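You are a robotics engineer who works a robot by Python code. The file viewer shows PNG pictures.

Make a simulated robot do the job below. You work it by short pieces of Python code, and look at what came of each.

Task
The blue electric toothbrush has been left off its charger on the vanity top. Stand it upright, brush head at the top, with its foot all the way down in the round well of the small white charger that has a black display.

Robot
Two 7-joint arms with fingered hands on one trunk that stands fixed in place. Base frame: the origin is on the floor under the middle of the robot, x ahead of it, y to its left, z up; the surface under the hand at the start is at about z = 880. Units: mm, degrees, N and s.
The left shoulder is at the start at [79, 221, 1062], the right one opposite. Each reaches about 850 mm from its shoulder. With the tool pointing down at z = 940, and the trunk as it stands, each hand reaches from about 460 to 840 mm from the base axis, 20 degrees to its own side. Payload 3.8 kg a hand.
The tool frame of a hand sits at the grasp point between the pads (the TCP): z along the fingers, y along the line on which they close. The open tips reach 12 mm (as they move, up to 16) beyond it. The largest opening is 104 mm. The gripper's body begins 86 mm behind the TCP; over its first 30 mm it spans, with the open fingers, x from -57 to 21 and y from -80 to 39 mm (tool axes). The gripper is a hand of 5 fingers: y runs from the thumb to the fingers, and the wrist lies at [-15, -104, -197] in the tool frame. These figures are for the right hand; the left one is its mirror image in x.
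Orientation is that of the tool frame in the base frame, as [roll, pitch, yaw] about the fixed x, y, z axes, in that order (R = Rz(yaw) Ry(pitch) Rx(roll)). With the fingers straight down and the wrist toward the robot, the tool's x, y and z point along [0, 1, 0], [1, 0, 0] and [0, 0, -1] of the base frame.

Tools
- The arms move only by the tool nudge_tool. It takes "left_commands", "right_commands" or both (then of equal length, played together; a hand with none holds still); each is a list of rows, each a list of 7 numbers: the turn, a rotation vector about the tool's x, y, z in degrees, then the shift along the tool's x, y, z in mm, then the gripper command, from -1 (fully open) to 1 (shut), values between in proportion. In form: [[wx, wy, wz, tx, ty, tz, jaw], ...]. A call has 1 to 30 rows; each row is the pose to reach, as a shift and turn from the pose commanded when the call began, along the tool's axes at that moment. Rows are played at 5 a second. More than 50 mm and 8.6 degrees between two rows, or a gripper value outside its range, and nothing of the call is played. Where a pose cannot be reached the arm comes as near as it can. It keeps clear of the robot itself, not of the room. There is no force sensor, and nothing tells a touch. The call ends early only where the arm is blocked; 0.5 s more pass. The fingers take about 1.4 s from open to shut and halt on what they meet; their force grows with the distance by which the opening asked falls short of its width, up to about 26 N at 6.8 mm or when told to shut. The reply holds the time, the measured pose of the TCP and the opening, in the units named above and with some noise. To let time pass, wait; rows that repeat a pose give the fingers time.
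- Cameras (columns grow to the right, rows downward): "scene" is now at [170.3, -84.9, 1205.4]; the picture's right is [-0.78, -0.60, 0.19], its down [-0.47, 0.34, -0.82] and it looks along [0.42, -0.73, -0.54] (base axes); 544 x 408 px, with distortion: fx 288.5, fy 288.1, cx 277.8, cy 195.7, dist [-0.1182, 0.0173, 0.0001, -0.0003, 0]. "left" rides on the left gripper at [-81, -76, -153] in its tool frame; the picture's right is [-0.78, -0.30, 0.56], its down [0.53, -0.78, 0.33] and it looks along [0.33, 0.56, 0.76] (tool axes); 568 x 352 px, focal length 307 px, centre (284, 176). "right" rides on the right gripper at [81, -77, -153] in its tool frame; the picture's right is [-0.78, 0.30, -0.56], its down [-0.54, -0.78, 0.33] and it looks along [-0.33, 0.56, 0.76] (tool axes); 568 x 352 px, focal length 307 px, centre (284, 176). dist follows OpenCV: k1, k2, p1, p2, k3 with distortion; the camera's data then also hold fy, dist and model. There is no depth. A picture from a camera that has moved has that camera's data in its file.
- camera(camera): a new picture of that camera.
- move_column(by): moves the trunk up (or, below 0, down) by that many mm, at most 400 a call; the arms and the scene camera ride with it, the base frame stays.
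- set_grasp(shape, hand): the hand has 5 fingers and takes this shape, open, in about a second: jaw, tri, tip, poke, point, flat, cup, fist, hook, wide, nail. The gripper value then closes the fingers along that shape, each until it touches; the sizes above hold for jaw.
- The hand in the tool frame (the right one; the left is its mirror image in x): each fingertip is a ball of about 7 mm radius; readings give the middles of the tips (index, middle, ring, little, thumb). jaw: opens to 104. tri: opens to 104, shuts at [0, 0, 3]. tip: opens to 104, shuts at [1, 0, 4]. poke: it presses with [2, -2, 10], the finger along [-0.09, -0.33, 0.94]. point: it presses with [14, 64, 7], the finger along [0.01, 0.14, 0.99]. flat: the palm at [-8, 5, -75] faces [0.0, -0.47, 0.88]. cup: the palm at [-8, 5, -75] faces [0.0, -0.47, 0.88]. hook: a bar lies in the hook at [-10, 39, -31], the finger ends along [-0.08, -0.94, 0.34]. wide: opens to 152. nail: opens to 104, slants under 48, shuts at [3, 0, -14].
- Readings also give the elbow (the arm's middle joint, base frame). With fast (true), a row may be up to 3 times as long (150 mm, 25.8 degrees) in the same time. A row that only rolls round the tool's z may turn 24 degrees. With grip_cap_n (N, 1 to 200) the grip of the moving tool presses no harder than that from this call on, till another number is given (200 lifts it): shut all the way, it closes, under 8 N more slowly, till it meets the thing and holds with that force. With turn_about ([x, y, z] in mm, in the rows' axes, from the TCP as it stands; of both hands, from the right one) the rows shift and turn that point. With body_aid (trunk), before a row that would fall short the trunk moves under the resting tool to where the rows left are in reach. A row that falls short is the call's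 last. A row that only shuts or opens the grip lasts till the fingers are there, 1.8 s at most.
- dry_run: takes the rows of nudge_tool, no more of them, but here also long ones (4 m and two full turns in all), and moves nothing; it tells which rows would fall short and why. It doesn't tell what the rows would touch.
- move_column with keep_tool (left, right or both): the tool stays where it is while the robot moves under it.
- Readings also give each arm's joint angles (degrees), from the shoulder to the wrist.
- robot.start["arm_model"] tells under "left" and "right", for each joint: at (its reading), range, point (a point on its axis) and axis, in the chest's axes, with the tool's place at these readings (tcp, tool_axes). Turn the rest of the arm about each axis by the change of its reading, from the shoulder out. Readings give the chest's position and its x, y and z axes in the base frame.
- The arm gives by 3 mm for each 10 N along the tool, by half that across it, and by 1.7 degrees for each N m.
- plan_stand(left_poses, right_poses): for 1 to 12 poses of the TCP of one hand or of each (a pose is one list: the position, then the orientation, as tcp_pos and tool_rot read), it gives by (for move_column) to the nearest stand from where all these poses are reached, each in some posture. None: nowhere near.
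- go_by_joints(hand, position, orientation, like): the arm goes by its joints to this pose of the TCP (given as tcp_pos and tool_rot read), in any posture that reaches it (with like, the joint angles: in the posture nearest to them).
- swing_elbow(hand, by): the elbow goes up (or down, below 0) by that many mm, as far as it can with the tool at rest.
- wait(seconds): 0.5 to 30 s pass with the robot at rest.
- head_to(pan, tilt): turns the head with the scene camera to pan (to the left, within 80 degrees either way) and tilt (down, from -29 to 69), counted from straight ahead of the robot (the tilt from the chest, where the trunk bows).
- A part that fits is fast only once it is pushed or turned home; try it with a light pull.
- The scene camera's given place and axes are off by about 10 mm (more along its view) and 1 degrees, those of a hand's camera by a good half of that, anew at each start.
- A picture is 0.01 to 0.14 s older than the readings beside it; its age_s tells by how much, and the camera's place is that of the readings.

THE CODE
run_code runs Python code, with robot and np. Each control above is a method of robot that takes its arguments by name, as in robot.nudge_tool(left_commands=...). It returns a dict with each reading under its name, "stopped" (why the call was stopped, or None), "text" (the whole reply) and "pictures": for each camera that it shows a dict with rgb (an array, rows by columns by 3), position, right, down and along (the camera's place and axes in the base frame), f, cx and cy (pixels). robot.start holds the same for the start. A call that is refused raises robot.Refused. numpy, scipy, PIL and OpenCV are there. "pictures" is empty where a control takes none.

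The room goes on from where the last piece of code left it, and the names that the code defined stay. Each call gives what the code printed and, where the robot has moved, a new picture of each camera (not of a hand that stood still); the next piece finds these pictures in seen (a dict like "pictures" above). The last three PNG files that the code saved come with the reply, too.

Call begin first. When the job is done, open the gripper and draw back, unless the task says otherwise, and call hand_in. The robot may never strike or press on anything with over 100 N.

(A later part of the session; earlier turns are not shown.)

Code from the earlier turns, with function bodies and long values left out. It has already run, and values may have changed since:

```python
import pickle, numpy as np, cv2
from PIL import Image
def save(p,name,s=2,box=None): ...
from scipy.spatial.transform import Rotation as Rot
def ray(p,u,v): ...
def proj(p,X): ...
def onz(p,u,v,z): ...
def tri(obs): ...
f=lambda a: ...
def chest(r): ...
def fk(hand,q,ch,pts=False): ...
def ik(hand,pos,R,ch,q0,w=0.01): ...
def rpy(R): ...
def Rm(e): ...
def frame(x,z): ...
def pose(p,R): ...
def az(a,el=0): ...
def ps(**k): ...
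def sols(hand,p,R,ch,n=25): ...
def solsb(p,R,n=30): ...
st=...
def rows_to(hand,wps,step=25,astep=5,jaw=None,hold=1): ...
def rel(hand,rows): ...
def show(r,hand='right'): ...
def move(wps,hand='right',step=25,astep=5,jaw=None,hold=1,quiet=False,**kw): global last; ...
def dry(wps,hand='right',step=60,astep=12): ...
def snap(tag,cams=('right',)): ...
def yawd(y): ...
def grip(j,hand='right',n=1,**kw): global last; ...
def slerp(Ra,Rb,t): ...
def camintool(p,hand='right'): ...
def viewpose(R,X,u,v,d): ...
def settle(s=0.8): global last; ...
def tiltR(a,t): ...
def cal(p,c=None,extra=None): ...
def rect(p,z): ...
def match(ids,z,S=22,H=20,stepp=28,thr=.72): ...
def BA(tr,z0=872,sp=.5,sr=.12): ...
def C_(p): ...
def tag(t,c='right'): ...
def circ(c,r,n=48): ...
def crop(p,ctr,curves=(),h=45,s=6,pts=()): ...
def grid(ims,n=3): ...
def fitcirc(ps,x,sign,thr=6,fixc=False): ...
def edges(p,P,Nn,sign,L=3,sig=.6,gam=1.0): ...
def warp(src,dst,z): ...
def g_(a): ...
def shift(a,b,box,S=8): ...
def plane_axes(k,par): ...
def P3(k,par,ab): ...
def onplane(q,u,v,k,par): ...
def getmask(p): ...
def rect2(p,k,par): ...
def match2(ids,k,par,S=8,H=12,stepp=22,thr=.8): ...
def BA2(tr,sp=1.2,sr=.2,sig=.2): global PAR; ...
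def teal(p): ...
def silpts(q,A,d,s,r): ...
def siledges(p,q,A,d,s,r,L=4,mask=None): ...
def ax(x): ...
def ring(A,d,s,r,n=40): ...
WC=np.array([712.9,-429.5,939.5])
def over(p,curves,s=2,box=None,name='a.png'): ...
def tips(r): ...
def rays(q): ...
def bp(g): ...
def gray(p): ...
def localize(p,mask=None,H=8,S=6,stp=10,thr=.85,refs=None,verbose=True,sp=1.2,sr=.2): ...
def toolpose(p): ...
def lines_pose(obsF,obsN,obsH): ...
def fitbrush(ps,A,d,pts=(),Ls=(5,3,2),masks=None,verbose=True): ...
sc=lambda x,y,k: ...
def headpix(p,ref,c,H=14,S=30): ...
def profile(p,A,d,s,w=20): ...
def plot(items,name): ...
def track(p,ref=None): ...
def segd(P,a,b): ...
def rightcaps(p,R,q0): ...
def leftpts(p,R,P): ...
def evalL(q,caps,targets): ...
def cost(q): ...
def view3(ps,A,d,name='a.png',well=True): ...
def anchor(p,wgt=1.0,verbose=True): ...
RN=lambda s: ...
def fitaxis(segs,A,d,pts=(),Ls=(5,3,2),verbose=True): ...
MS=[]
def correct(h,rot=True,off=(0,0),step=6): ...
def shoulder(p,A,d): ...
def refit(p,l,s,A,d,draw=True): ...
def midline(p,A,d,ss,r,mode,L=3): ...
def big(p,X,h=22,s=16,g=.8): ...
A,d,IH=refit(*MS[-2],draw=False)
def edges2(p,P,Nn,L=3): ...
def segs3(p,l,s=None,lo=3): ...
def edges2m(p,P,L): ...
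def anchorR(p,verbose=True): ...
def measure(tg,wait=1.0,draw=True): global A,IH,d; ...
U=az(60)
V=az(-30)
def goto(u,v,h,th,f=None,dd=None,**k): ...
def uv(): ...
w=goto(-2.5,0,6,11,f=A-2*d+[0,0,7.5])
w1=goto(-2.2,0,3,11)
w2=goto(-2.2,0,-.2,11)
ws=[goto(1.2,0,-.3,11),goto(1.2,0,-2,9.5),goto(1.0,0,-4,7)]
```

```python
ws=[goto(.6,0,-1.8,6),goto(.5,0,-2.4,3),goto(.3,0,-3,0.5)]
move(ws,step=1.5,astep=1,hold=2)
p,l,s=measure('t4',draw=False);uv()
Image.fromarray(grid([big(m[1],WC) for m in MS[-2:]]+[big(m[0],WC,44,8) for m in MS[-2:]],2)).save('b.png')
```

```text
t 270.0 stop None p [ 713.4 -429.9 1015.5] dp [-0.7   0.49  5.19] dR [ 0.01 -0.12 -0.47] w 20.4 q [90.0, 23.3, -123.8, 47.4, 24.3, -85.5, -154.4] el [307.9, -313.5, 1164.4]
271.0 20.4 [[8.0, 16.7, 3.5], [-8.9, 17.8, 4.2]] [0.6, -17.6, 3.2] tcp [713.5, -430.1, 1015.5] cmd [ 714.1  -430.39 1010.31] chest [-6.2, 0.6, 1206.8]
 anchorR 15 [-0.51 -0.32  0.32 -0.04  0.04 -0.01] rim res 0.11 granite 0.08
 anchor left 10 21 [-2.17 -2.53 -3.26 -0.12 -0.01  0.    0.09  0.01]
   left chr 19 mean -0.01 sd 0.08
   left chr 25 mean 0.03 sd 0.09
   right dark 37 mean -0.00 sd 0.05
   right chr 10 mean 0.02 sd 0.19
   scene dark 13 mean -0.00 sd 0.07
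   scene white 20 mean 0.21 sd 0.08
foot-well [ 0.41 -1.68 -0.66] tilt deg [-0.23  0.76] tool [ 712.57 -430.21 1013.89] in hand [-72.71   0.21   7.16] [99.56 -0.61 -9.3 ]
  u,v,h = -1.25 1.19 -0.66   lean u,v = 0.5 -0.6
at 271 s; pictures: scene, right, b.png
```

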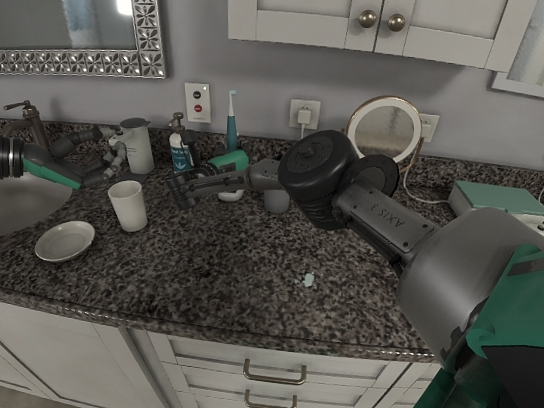

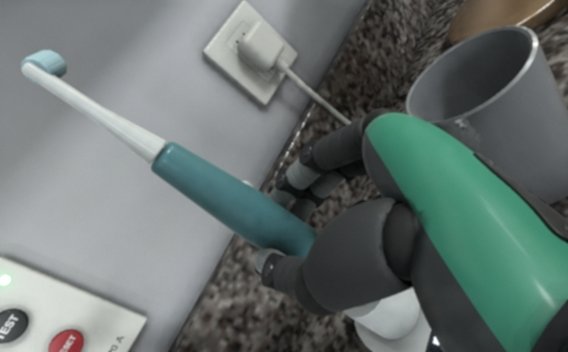

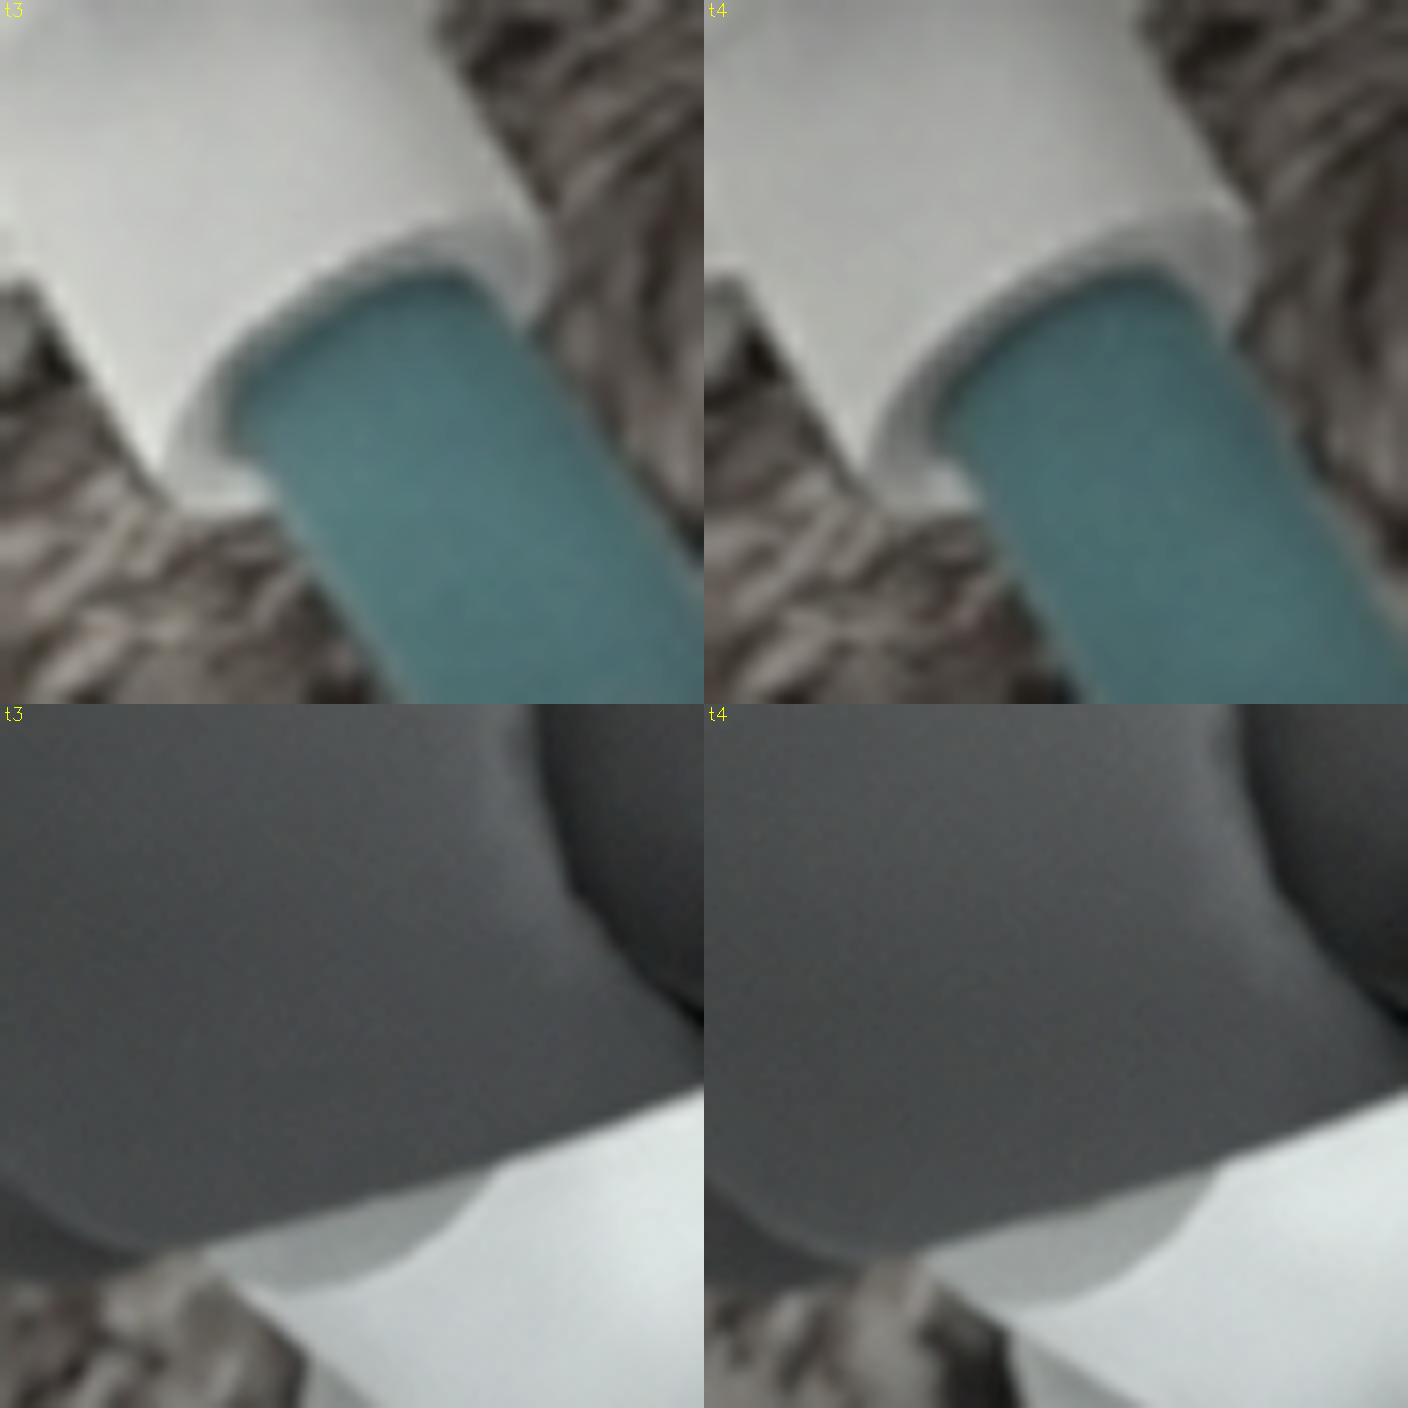

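```python
move([(st['right'][0]+[0,0,9],st['right'][1])],step=3,hold=1)
p,l,s=measure('t5',draw=False);uv()
move([goto(-2,0,4,10)],step=4,astep=2,hold=2)
p,l,s=measure('t6',draw=False);uv()
move([goto(-2,0,3,10),goto(-2,0,-.1,10)],step=1.5,astep=1.5,hold=2)
p,l,s=measure('t7',draw=False);uv()
```

```text
t 272.0 stop None p [ 713.6 -430.3 1021.8] dp [-0.5   0.09  2.49] dR [ 0.11  0.17 -0.26] w 20.6 q [91.1, 24.0, -123.6, 49.1, 24.3, -86.2, -155.1] el [309.9, -319.9, 1167.8]
273.0 20.6 [[8.0, 16.7, 3.5], [-8.9, 17.8, 4.2]] [-0.5, -17.9, 2.6] tcp [713.8, -430.5, 1022.0] cmd [ 714.1  -430.39 1019.31] chest [-4.2, -0.0, 1207.2]
 anchorR 22 [ 0.49 -0.1   0.37 -0.11  0.07 -0.01] rim res 0.11 granite 0.12
 anchor left 30 21 [-2.62 -3.26 -3.24 -0.05 -0.04 -0.08 -0.06 -0.01]
   left chr 22 mean -0.00 sd 0.10
   left chr 25 mean 0.02 sd 0.08
   right dark 37 mean -0.01 sd 0.05
   right chr 10 mean 0.05 sd 0.17
   scene dark 13 mean 0.13 sd 0.05
   scene white 20 mean 0.05 sd 0.11
foot-well [-2.24 -2.02  4.21] tilt deg [2.22 1.74] tool [ 713.25 -429.42 1020.28] in hand [-74.39   2.72   5.46] [99.67 -4.18 -7.02]
  u,v,h = -2.87 -0.93 4.21   lean u,v = 2.6 1.1
t 274.7 stop None p [ 718.4 -422.9 1018.5] dp [-0.58 -1.89  0.34] dR [ 0.07  0.14 -0.04] w 20.7 q [89.0, 20.5, -126.1, 44.2, 21.9, -86.8, -158.3] el [314.2, -299.8, 1155.2]
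275.7 20.6 [[8.0, 16.7, 3.5], [-8.8, 17.0, 4.1]] [0.3, -17.8, 3.2] tcp [718.1, -422.5, 1018.6] cmd [ 718.98 -421.01 1018.16] chest [-4.2, -0.0, 1207.2]
 anchorR 20 [ 0.77 -0.2   0.65 -0.12  0.03  0.01] rim res 0.13 granite 0.11
 anchor left 22 21 [-2.6  -3.28 -3.27 -0.07 -0.04 -0.07  0.08 -0.02]
   left chr 20 mean -0.00 sd 0.08
   left chr 25 mean -0.01 sd 0.12
   right dark 37 mean 0.00 sd 0.05
   right chr 5 mean 0.13 sd 0.10
   scene dark 13 mean -0.11 sd 0.06
   scene white 20 mean -0.04 sd 0.12
foot-well [0.41 0.24 4.26] tilt deg [3.53 6.73] tool [ 717.19 -420.47 1018.89] in hand [-73.5   -0.35   5.96] [99.74 -0.17 -7.24]
  u,v,h = 0.41 0.23 4.26   lean u,v = 7.6 -0.3
t 277.1 stop None p [ 721.5 -421.8 1015.9] dp [ 2.03 -1.29  2.58] dR [-0.01 -0.3  -0.  ] w 21.2 q [87.6, 19.0, -126.8, 41.3, 21.4, -86.3, -159.6] el [314.4, -296.4, 1146.7]
278.1 21.2 [[9.0, 16.9, 3.0], [-8.8, 17.0, 4.1]] [0.3, -17.8, 3.2] tcp [721.5, -422.1, 1016.0] cmd [ 719.47 -420.51 1013.32] chest [-4.2, -0.0, 1207.2]
 anchorR 16 [ 0.56  0.53  0.12 -0.1   0.09 -0.03] rim res 0.11 granite 0.06
 anchor left 16 22 [-2.76 -3.21 -3.26 -0.05 -0.02 -0.05  0.51 -0.02]
   left chr 17 mean -0.02 sd 0.07
   left chr 25 mean 0.02 sd 0.11
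   right dark 37 mean -0.00 sd 0.04
   right chr 10 mean 0.17 sd 0.25
   scene dark 13 mean -0.00 sd 0.03
   scene white 20 mean -0.00 sd 0.09
foot-well [ 1.32 -3.61  0.67] tilt deg [ 4.18 10.1 ] tool [ 719.15 -420.12 1014.76] in hand [-73.52   0.72   7.16] [99.56 -1.85 -9.23]
  u,v,h = -2.46 2.95 0.67   lean u,v = 10.9 -1.4
at 278 s; pictures: scene, right
```

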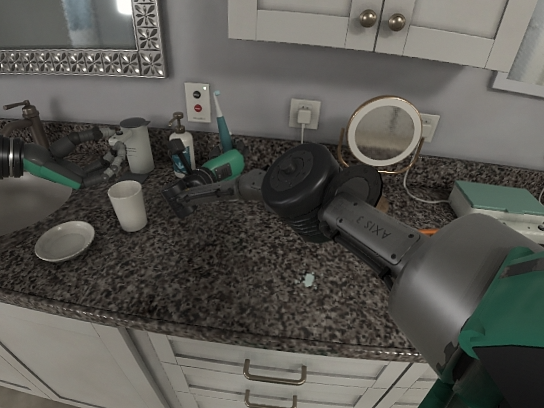

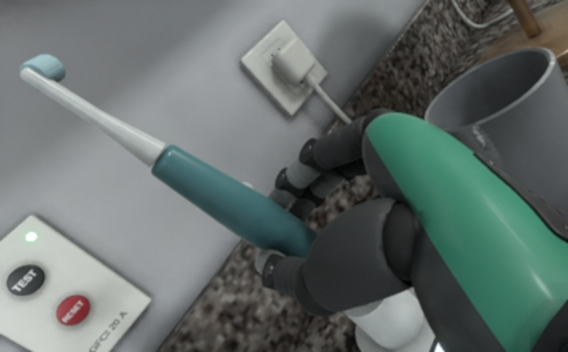

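```python
p0,R0_,_=st['right']
move([(p0+[0,0,1]-1.5*V,R0_),(p0-2.8*V+.5*U-[0,0,.4],R0_)],step=1.5,hold=2)
p,l,s=measure('t8',draw=False);uv()
Image.fromarray(grid([big(m[1],WC) for m in MS[-2:]]+[big(m[0],WC,44,8) for m in MS[-2:]],2)).save('b.png')
```

```text
t 279.4 stop None p [ 717.8 -418.6 1014.2] dp [0.51 0.08 1.28] dR [-0.01 -0.3  -0.  ] w 21.2 q [87.8, 19.4, -126.8, 42.7, 21.3, -87.1, -159.3] el [312.7, -297.0, 1150.8]
280.4 21.2 [[9.0, 16.9, 3.0], [-8.8, 17.0, 4.1]] [0.3, -17.8, 3.2] tcp [717.7, -418.8, 1014.2] cmd [ 717.29 -418.68 1012.92] chest [-4.2, -0.0, 1207.2]
 anchorR 11 [-1.13 -0.11  0.31 -0.11  0.02 -0.09] rim res 0.12 granite 0.11
 anchor left 3 21 [-2.61 -3.31 -3.23 -0.06 -0.04 -0.07  0.02 -0.02]
   left chr 16 mean -0.04 sd 0.14
   left chr 25 mean 0.04 sd 0.08
   right dark 37 mean -0.01 sd 0.07
   right chr 10 mean 0.15 sd 0.21
   scene dark 13 mean 0.11 sd 0.03
   scene white 20 mean 0.11 sd 0.09
foot-well [-0.79 -1.03 -1.22] tilt deg [ 3.81 10.2 ] tool [ 716.97 -417.95 1013.06] in hand [-73.65   0.27   7.01] [99.5  -1.63 -9.88]
  u,v,h = -1.29 -0.16 -1.22   lean u,v = 10.8 -1.8
at 280 s; pictures: scene, b.png
```

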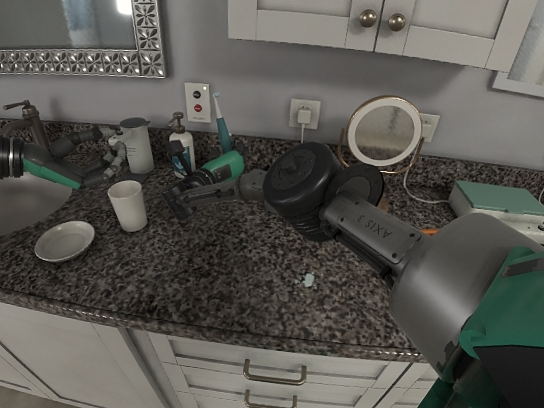

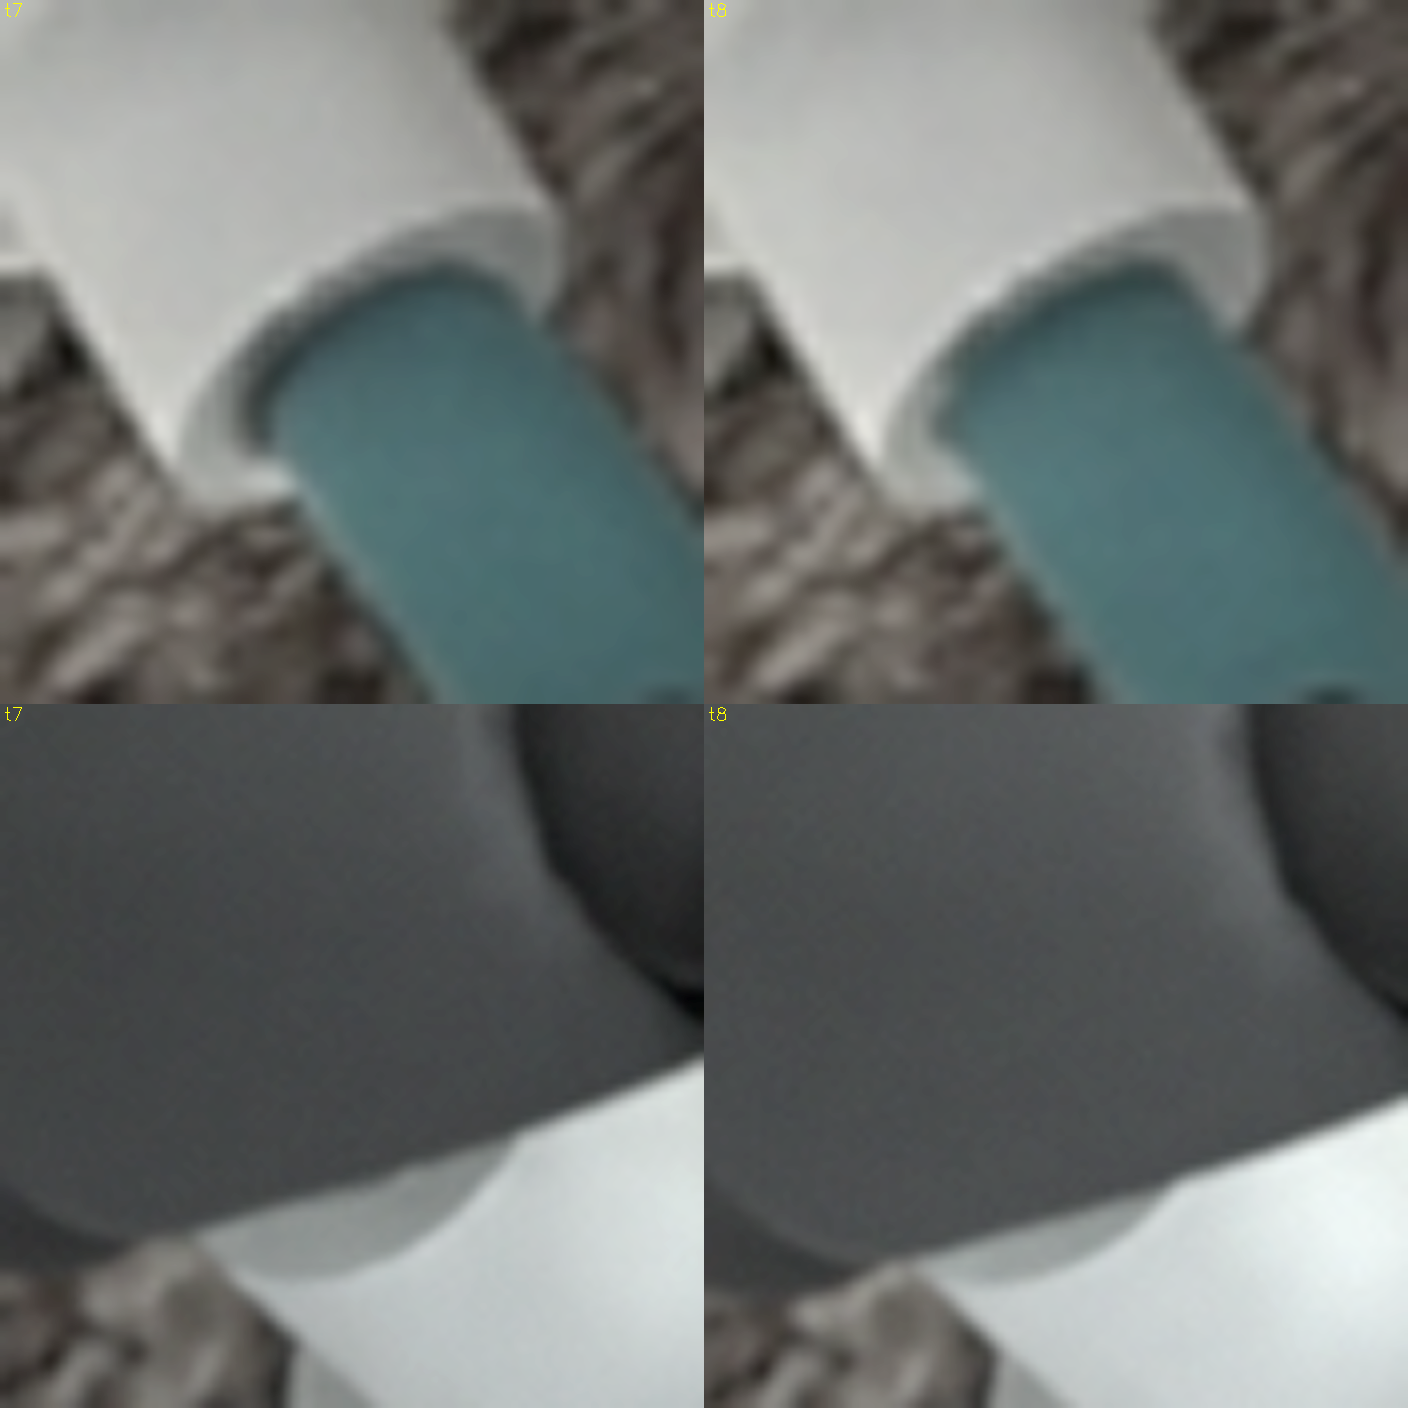

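```python
p0,R0_,_=st['right']
move([(p0+1*U+[0,0,.6],R0_),(p0+4*U+[0,0,.3],R0_)],step=1,hold=2)
p,l,s=measure('t9',draw=False);uv()
Image.fromarray(grid([big(m[1],WC) for m in MS[-2:]]+[big(m[0],WC,44,8) for m in MS[-2:]],2)).save('b.png')
```

```text
t 282.1 stop None p [ 718.2 -416.1 1014.8] dp [-1.09 -0.89  1.58] dR [ 0.   -0.28  0.09] w 21.1 q [87.5, 18.7, -126.6, 41.7, 21.3, -87.1, -159.6] el [312.4, -294.4, 1150.7]
283.1 21.1 [[9.0, 16.9, 3.0], [-8.7, 18.5, 3.8]] [-0.3, -17.5, 3.0] tcp [718.2, -416.0, 1014.7] cmd [ 719.29 -415.21 1013.22] chest [-4.2, -0.1, 1207.2]
 anchorR 0 [ 0.01  0.08  1.28  0.14 -0.09  0.02] rim res nan granite 0.12
 anchor left 1 21 [-2.75 -3.33 -3.19 -0.07 -0.03 -0.07  0.01 -0.02]
   left chr 16 mean -0.06 sd 0.11
   left chr 25 mean 0.08 sd 0.09
   right dark 37 mean -0.01 sd 0.05
   right chr 10 mean 0.09 sd 0.17
   scene dark 13 mean 0.21 sd 0.04
   scene white 20 mean 0.18 sd 0.05
foot-well [ 0.12  1.13 -1.66] tilt deg [ 4.25 11.22] tool [ 718.46 -414.03 1012.83] in hand [-74.18   1.81   7.14] [99.47 -3.38 -9.72]
  u,v,h = 1.04 -0.46 -1.66   lean u,v = 11.9 -1.9
at 283 s; pictures: scene, right, b.png
```

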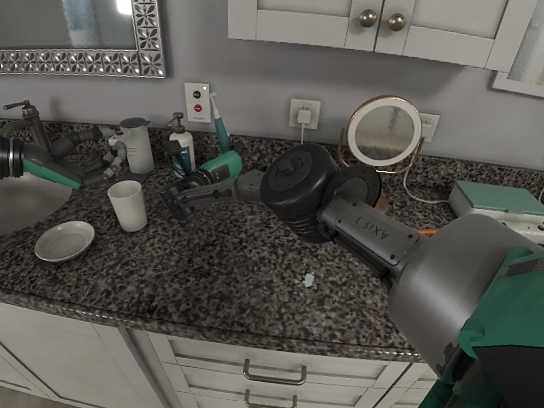

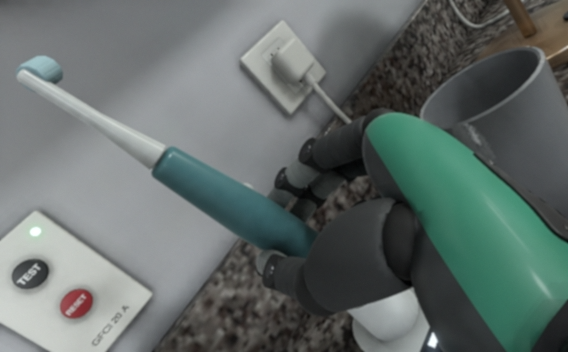

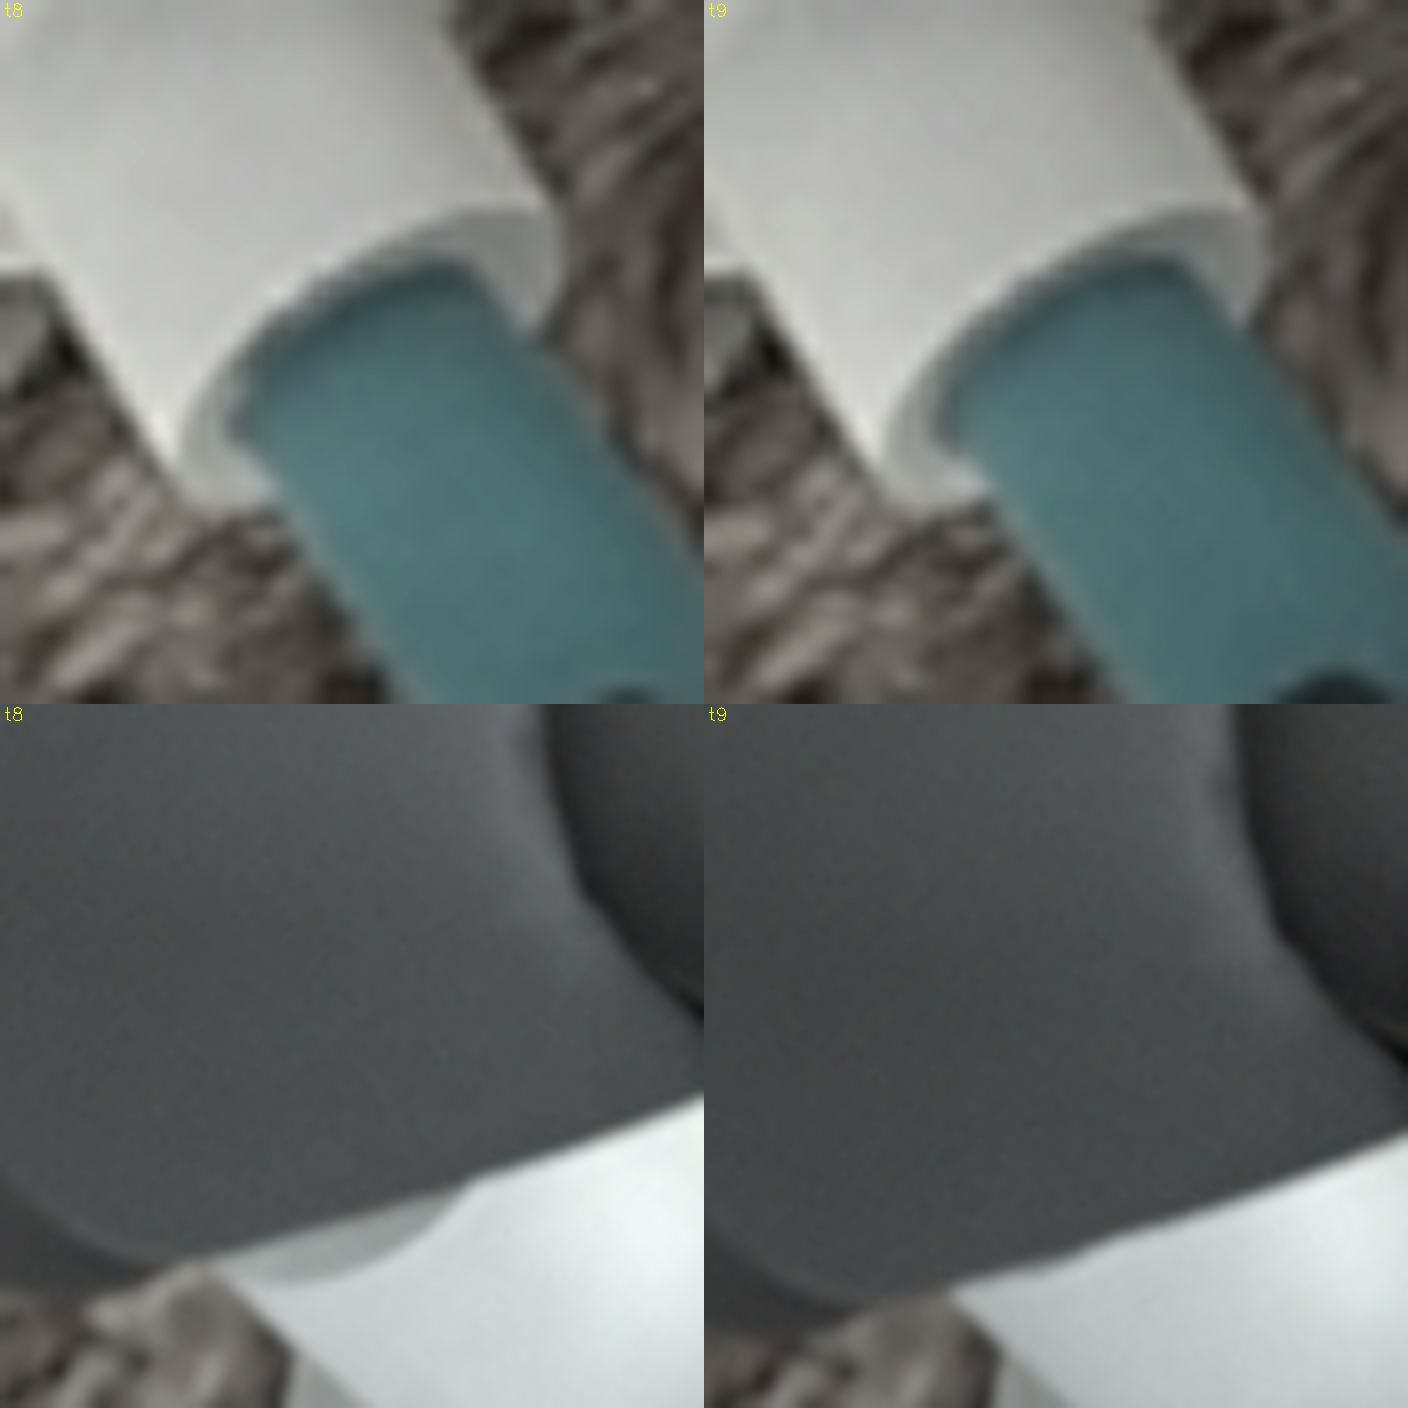

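```python
f0=A-2*d-WC;u0,v0,h0=f0@U,f0@V,f0[2]
ws=[goto(u0+1.0,v0,h0-.2,8),goto(u0+1.3,v0,h0-.6,5),goto(u0+1.3,v0,h0-2,3.5),goto(u0+1.0,v0,h0-4.5,2.5)]
move(ws,step=1.2,astep=.8,hold=2)
p,l,s=measure('u1',draw=False);uv()
Image.fromarray(grid([big(m[1],WC) for m in MS[-2:]]+[big(m[0],WC,44,8) for m in MS[-2:]],2)).save('b.png')
```

```text
t 286.6 stop None p [ 715.3 -427.7 1011.6] dp [-0.46 -1.19  1.53] dR [ 0.17  0.12 -0.25] w 21.1 q [89.8, 23.4, -122.3, 47.6, 24.0, -85.5, -156.3] el [308.8, -314.2, 1164.1]
287.6 21.2 [[9.0, 16.9, 3.0], [-9.0, 16.9, 4.3]] [-0.2, -17.9, 3.2] tcp [715.4, -427.8, 1011.8] cmd [ 715.76 -426.51 1010.07] chest [-4.2, -0.2, 1207.2]
 anchorR 0 [ 0.44  0.29 -0.06  0.03  0.12 -0.06] rim res nan granite 0.08
 anchor left 0 21 [-2.71 -3.38 -3.14 -0.07 -0.03 -0.07  0.   -0.04]
   left chr 17 mean -0.04 sd 0.09
   left chr 25 mean 0.08 sd 0.11
   right dark 37 mean -0.01 sd 0.06
   right chr 10 mean -0.00 sd 0.17
   scene dark 13 mean 0.16 sd 0.05
   scene white 20 mean 0.34 sd 0.17
foot-well [ 0.48  1.53 -4.38] tilt deg [1.54 1.78] tool [ 715.21 -426.27 1011.36] in hand [-73.89   1.63   7.34] [ 99.44  -3.12 -10.08]
  u,v,h = 1.56 -0.35 -4.38   lean u,v = 2.3 0.4
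at 288 s; pictures: scene, right, b.png
```

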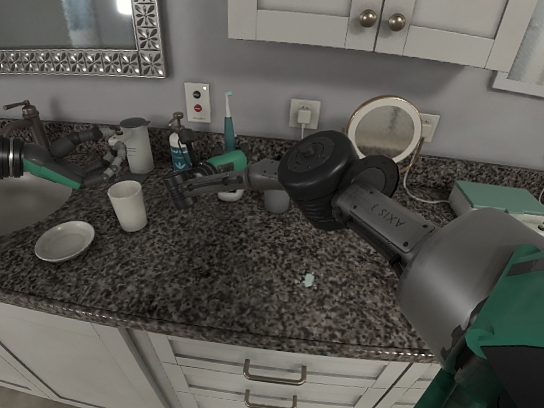

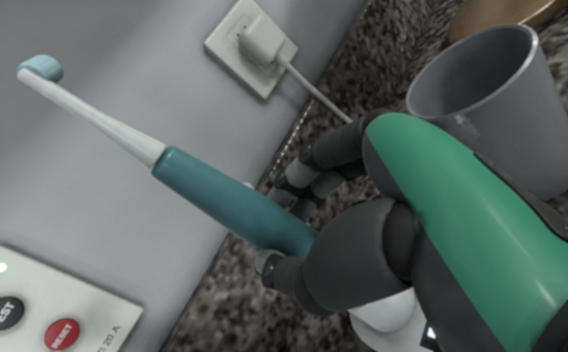

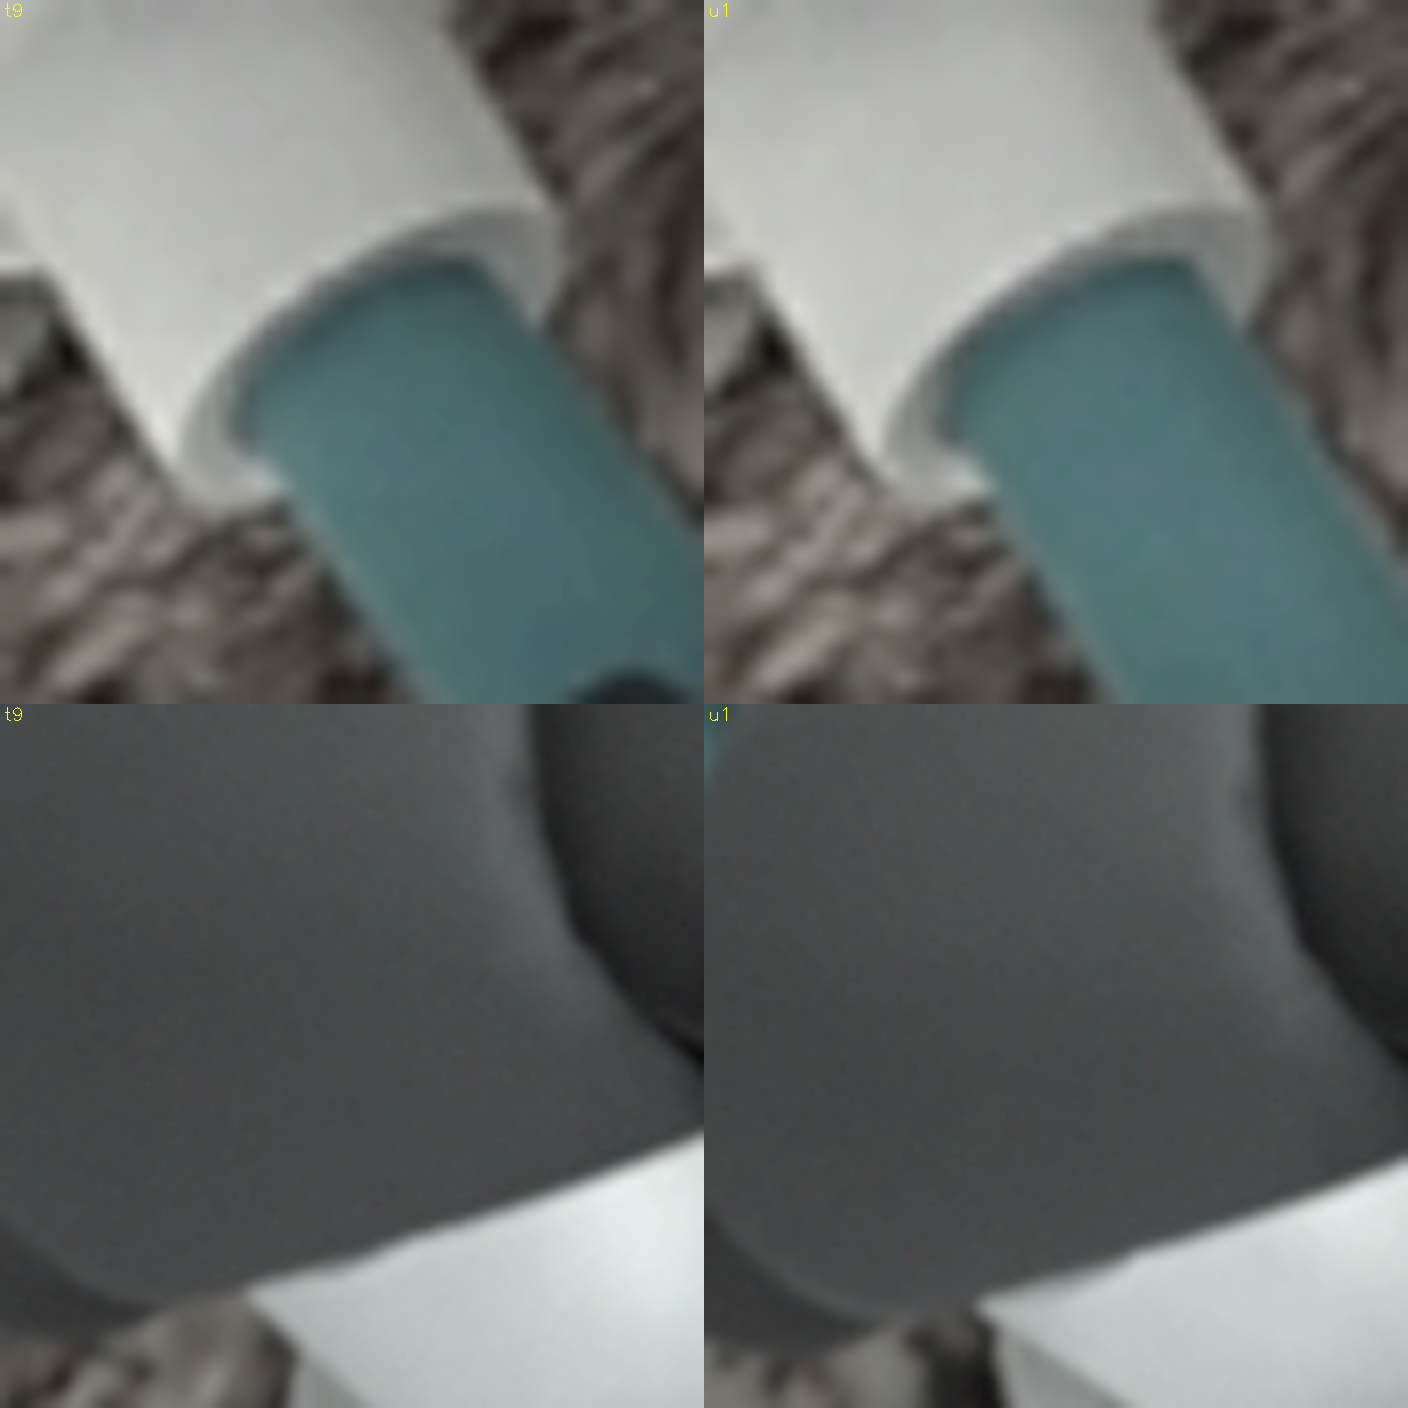

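```python
f0=A-2*d-WC;u0,v0,h0=f0@U,f0@V,f0[2]
ws=[goto(u0-.3,v0,-7,1.2),goto(u0-.7,v0,-10,.3),goto(u0-.8,v0,-15,0)]
move(ws,step=1.5,astep=.8,hold=2)
p,l,s=measure('u2');uv()
```

```text
t 290.1 stop None p [ 713.6 -431.1 1001.4] dp [ 0.25 -1.57  1.9 ] dR [ 0.01 -0.15 -0.17] w 21.4 q [88.5, 23.7, -121.7, 47.2, 23.6, -84.6, -153.4] el [309.2, -312.1, 1156.8]
291.1 21.4 [[9.0, 16.9, 3.0], [-9.0, 16.9, 4.3]] [-0.2, -17.9, 3.2] tcp [713.6, -431.0, 1001.4] cmd [ 713.35 -429.53  999.5 ] chest [-4.2, -0.1, 1207.2]
 anchorR 0 [-0.13 -0.25  0.08 -0.03  0.04 -0.03] rim res nan granite 0.08
 anchor left 1 18 [-2.55 -3.25 -3.27 -0.05 -0.05 -0.07  0.01  0.02]
   left chr 12 mean -0.06 sd 0.13
   left chr 25 mean 0.05 sd 0.06
   right dark 37 mean -0.00 sd 0.06
   right chr 10 mean -0.17 sd 0.18
   scene dark 13 mean 0.14 sd 0.08
   scene white 20 mean 0.24 sd 0.09
foot-well [  0.6    1.54 -14.79] tilt deg [-0.34 -0.99] tool [ 712.68 -429.76 1000.61] in hand [-73.6    0.39   6.85] [99.57 -1.34 -9.16]
  u,v,h = 1.63 -0.25 -14.79   lean u,v = -1.0 0.2
at 291 s; pictures: scene, right, a.png
```

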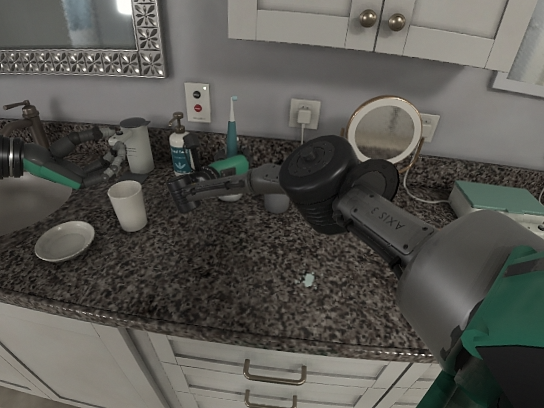

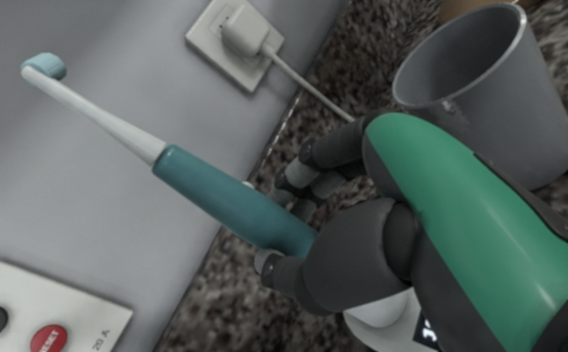

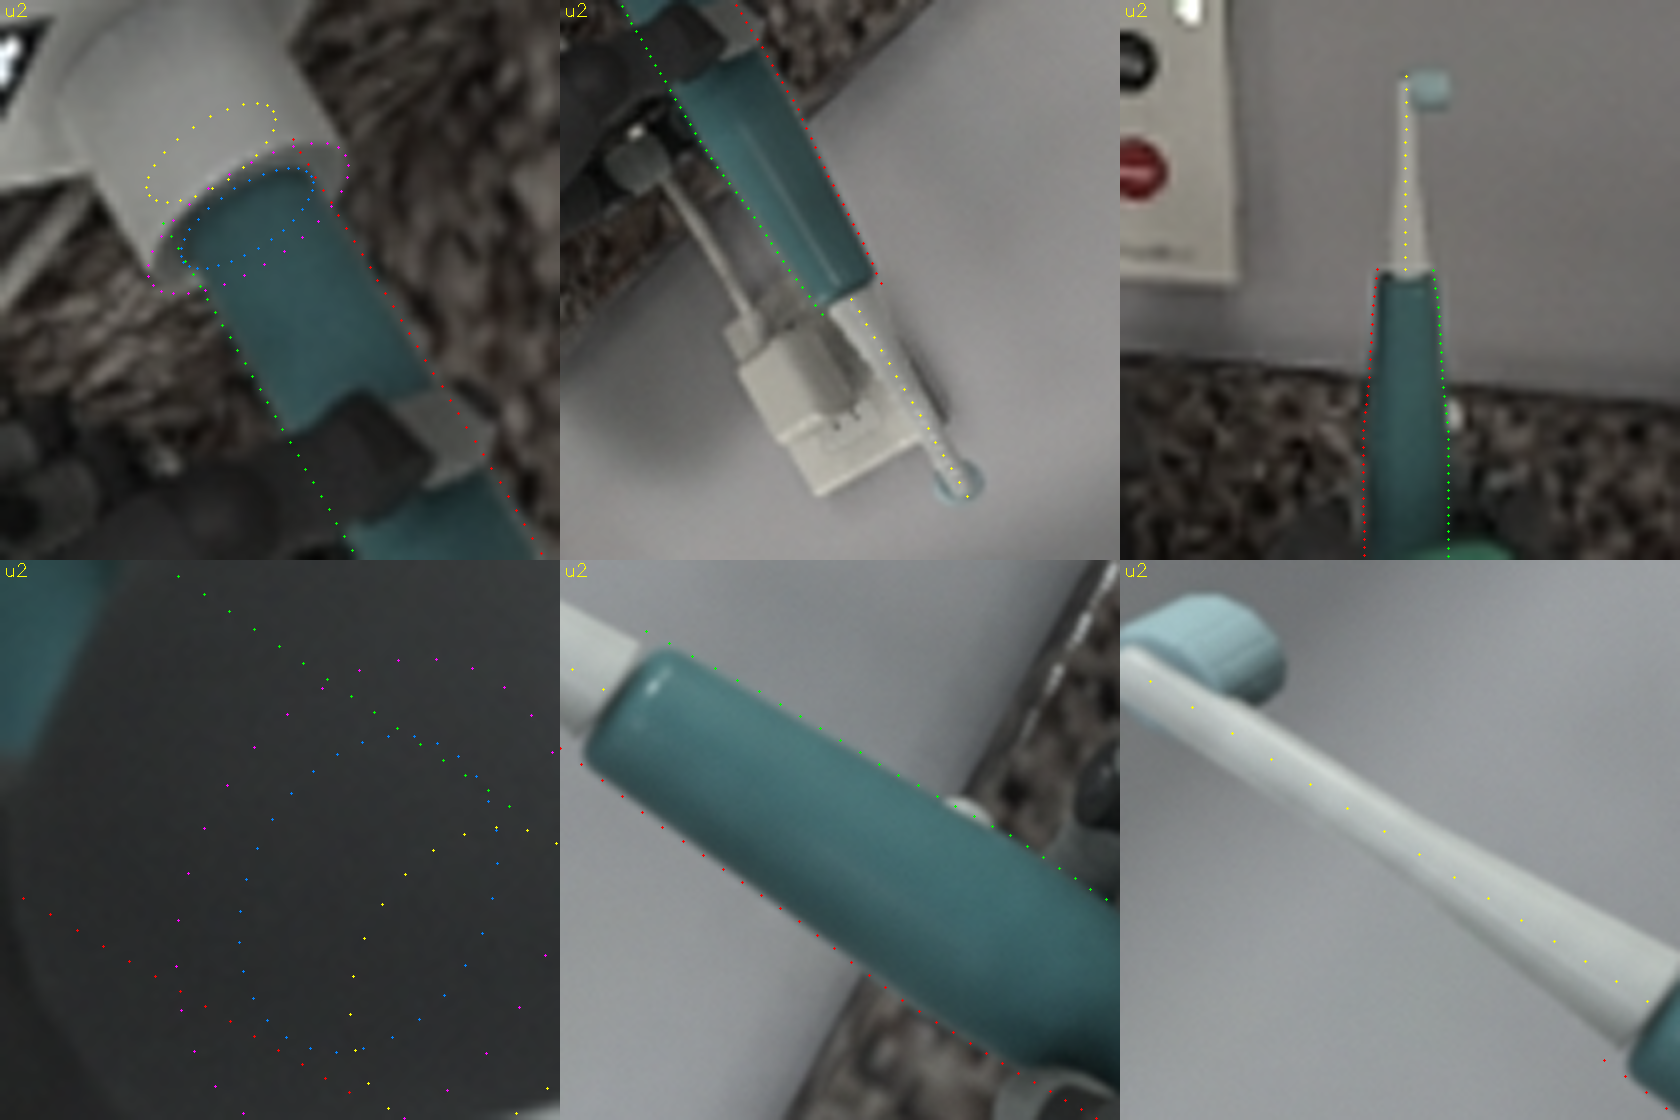

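```python
p0,R0_,_=st['right']
move([(p0+.6*U-[0,0,4],R0_),(p0+.7*U-[0,0,17],R0_)],step=2,hold=2)
p,l,s=measure('u3',draw=False);uv()
p0,R0_,_=st['right']
move([(p0-[0,0,4.5],R0_)],step=1.5,hold=2)
p,l,s=measure('u4');uv()
```

```text
t 293.7 stop None p [ 714.3 -429.9  983.8] dp [ 0.6  -0.98  1.3 ] dR [ 0.01 -0.15 -0.17] w 20.1 q [85.9, 21.8, -121.5, 43.3, 23.4, -83.1, -152.5] el [310.0, -307.7, 1144.6]
294.7 20.1 [[8.6, 16.8, 4.3], [-8.6, 17.9, 4.4]] [-0.2, -17.9, 3.2] tcp [714.4, -429.9, 984.1] cmd [ 713.7  -428.92  982.5 ] chest [-4.2, -0.1, 1207.2]
 anchorR 0 [ 0.07 -0.57  0.03  0.02  0.02 -0.03] rim res nan granite 0.08
 anchor left 1 16 [-2.52 -3.32 -3.22 -0.06 -0.05 -0.08  0.01  0.06]
   left chr 3 mean -0.12 sd 0.07
   left chr 25 mean 0.05 sd 0.11
   right dark 27 mean 0.02 sd 0.11
   right chr 10 mean -0.20 sd 0.23
   scene dark 6 mean 0.26 sd 0.09
   scene white 20 mean 0.33 sd 0.20
foot-well [  0.52   1.82 -32.35] tilt deg [ 0.06 -0.65] tool [ 713.06 -428.84  983.63] in hand [-74.17   1.23   6.81] [99.58 -2.28 -8.82]
  u,v,h = 1.83 -0.46 -32.35   lean u,v = -0.5 0.4
t 295.8 stop None p [ 714.  -429.8  980.8] dp [ 0.3  -0.88  2.8 ] dR [ 0.01 -0.15 -0.17] w 20.1 q [85.2, 21.3, -121.5, 42.4, 23.3, -82.8, -152.3] el [310.2, -303.2, 1142.0]
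296.8 20.1 [[8.6, 16.8, 4.3], [-8.6, 17.9, 4.4]] [-0.2, -17.9, 3.2] tcp [714.1, -429.8, 980.8] cmd [ 713.7  -428.92  978.  ] chest [-4.2, -0.1, 1207.2]
 anchorR 0 [-0.38 -0.06  0.   -0.13  0.04  0.01] rim res nan granite 0.09
 anchor left 0 15 [-2.59 -2.98 -3.04 -0.01 -0.05 -0.06  0.    0.07]
   left chr 25 mean 0.01 sd 0.13
   right dark 23 mean 0.02 sd 0.13
   right chr 10 mean -0.15 sd 0.24
   scene dark 8 mean -0.11 sd 0.31
   scene white 20 mean 0.11 sd 0.17
foot-well [  0.37   1.96 -36.83] tilt deg [ 0.01 -0.44] tool [ 712.8  -428.42  979.25] in hand [-74.24   1.43   7.01] [99.56 -2.58 -9.04]
  u,v,h = 1.88 -0.66 -36.83   lean u,v = -0.4 0.2
at 297 s; pictures: scene, right, a.png
```

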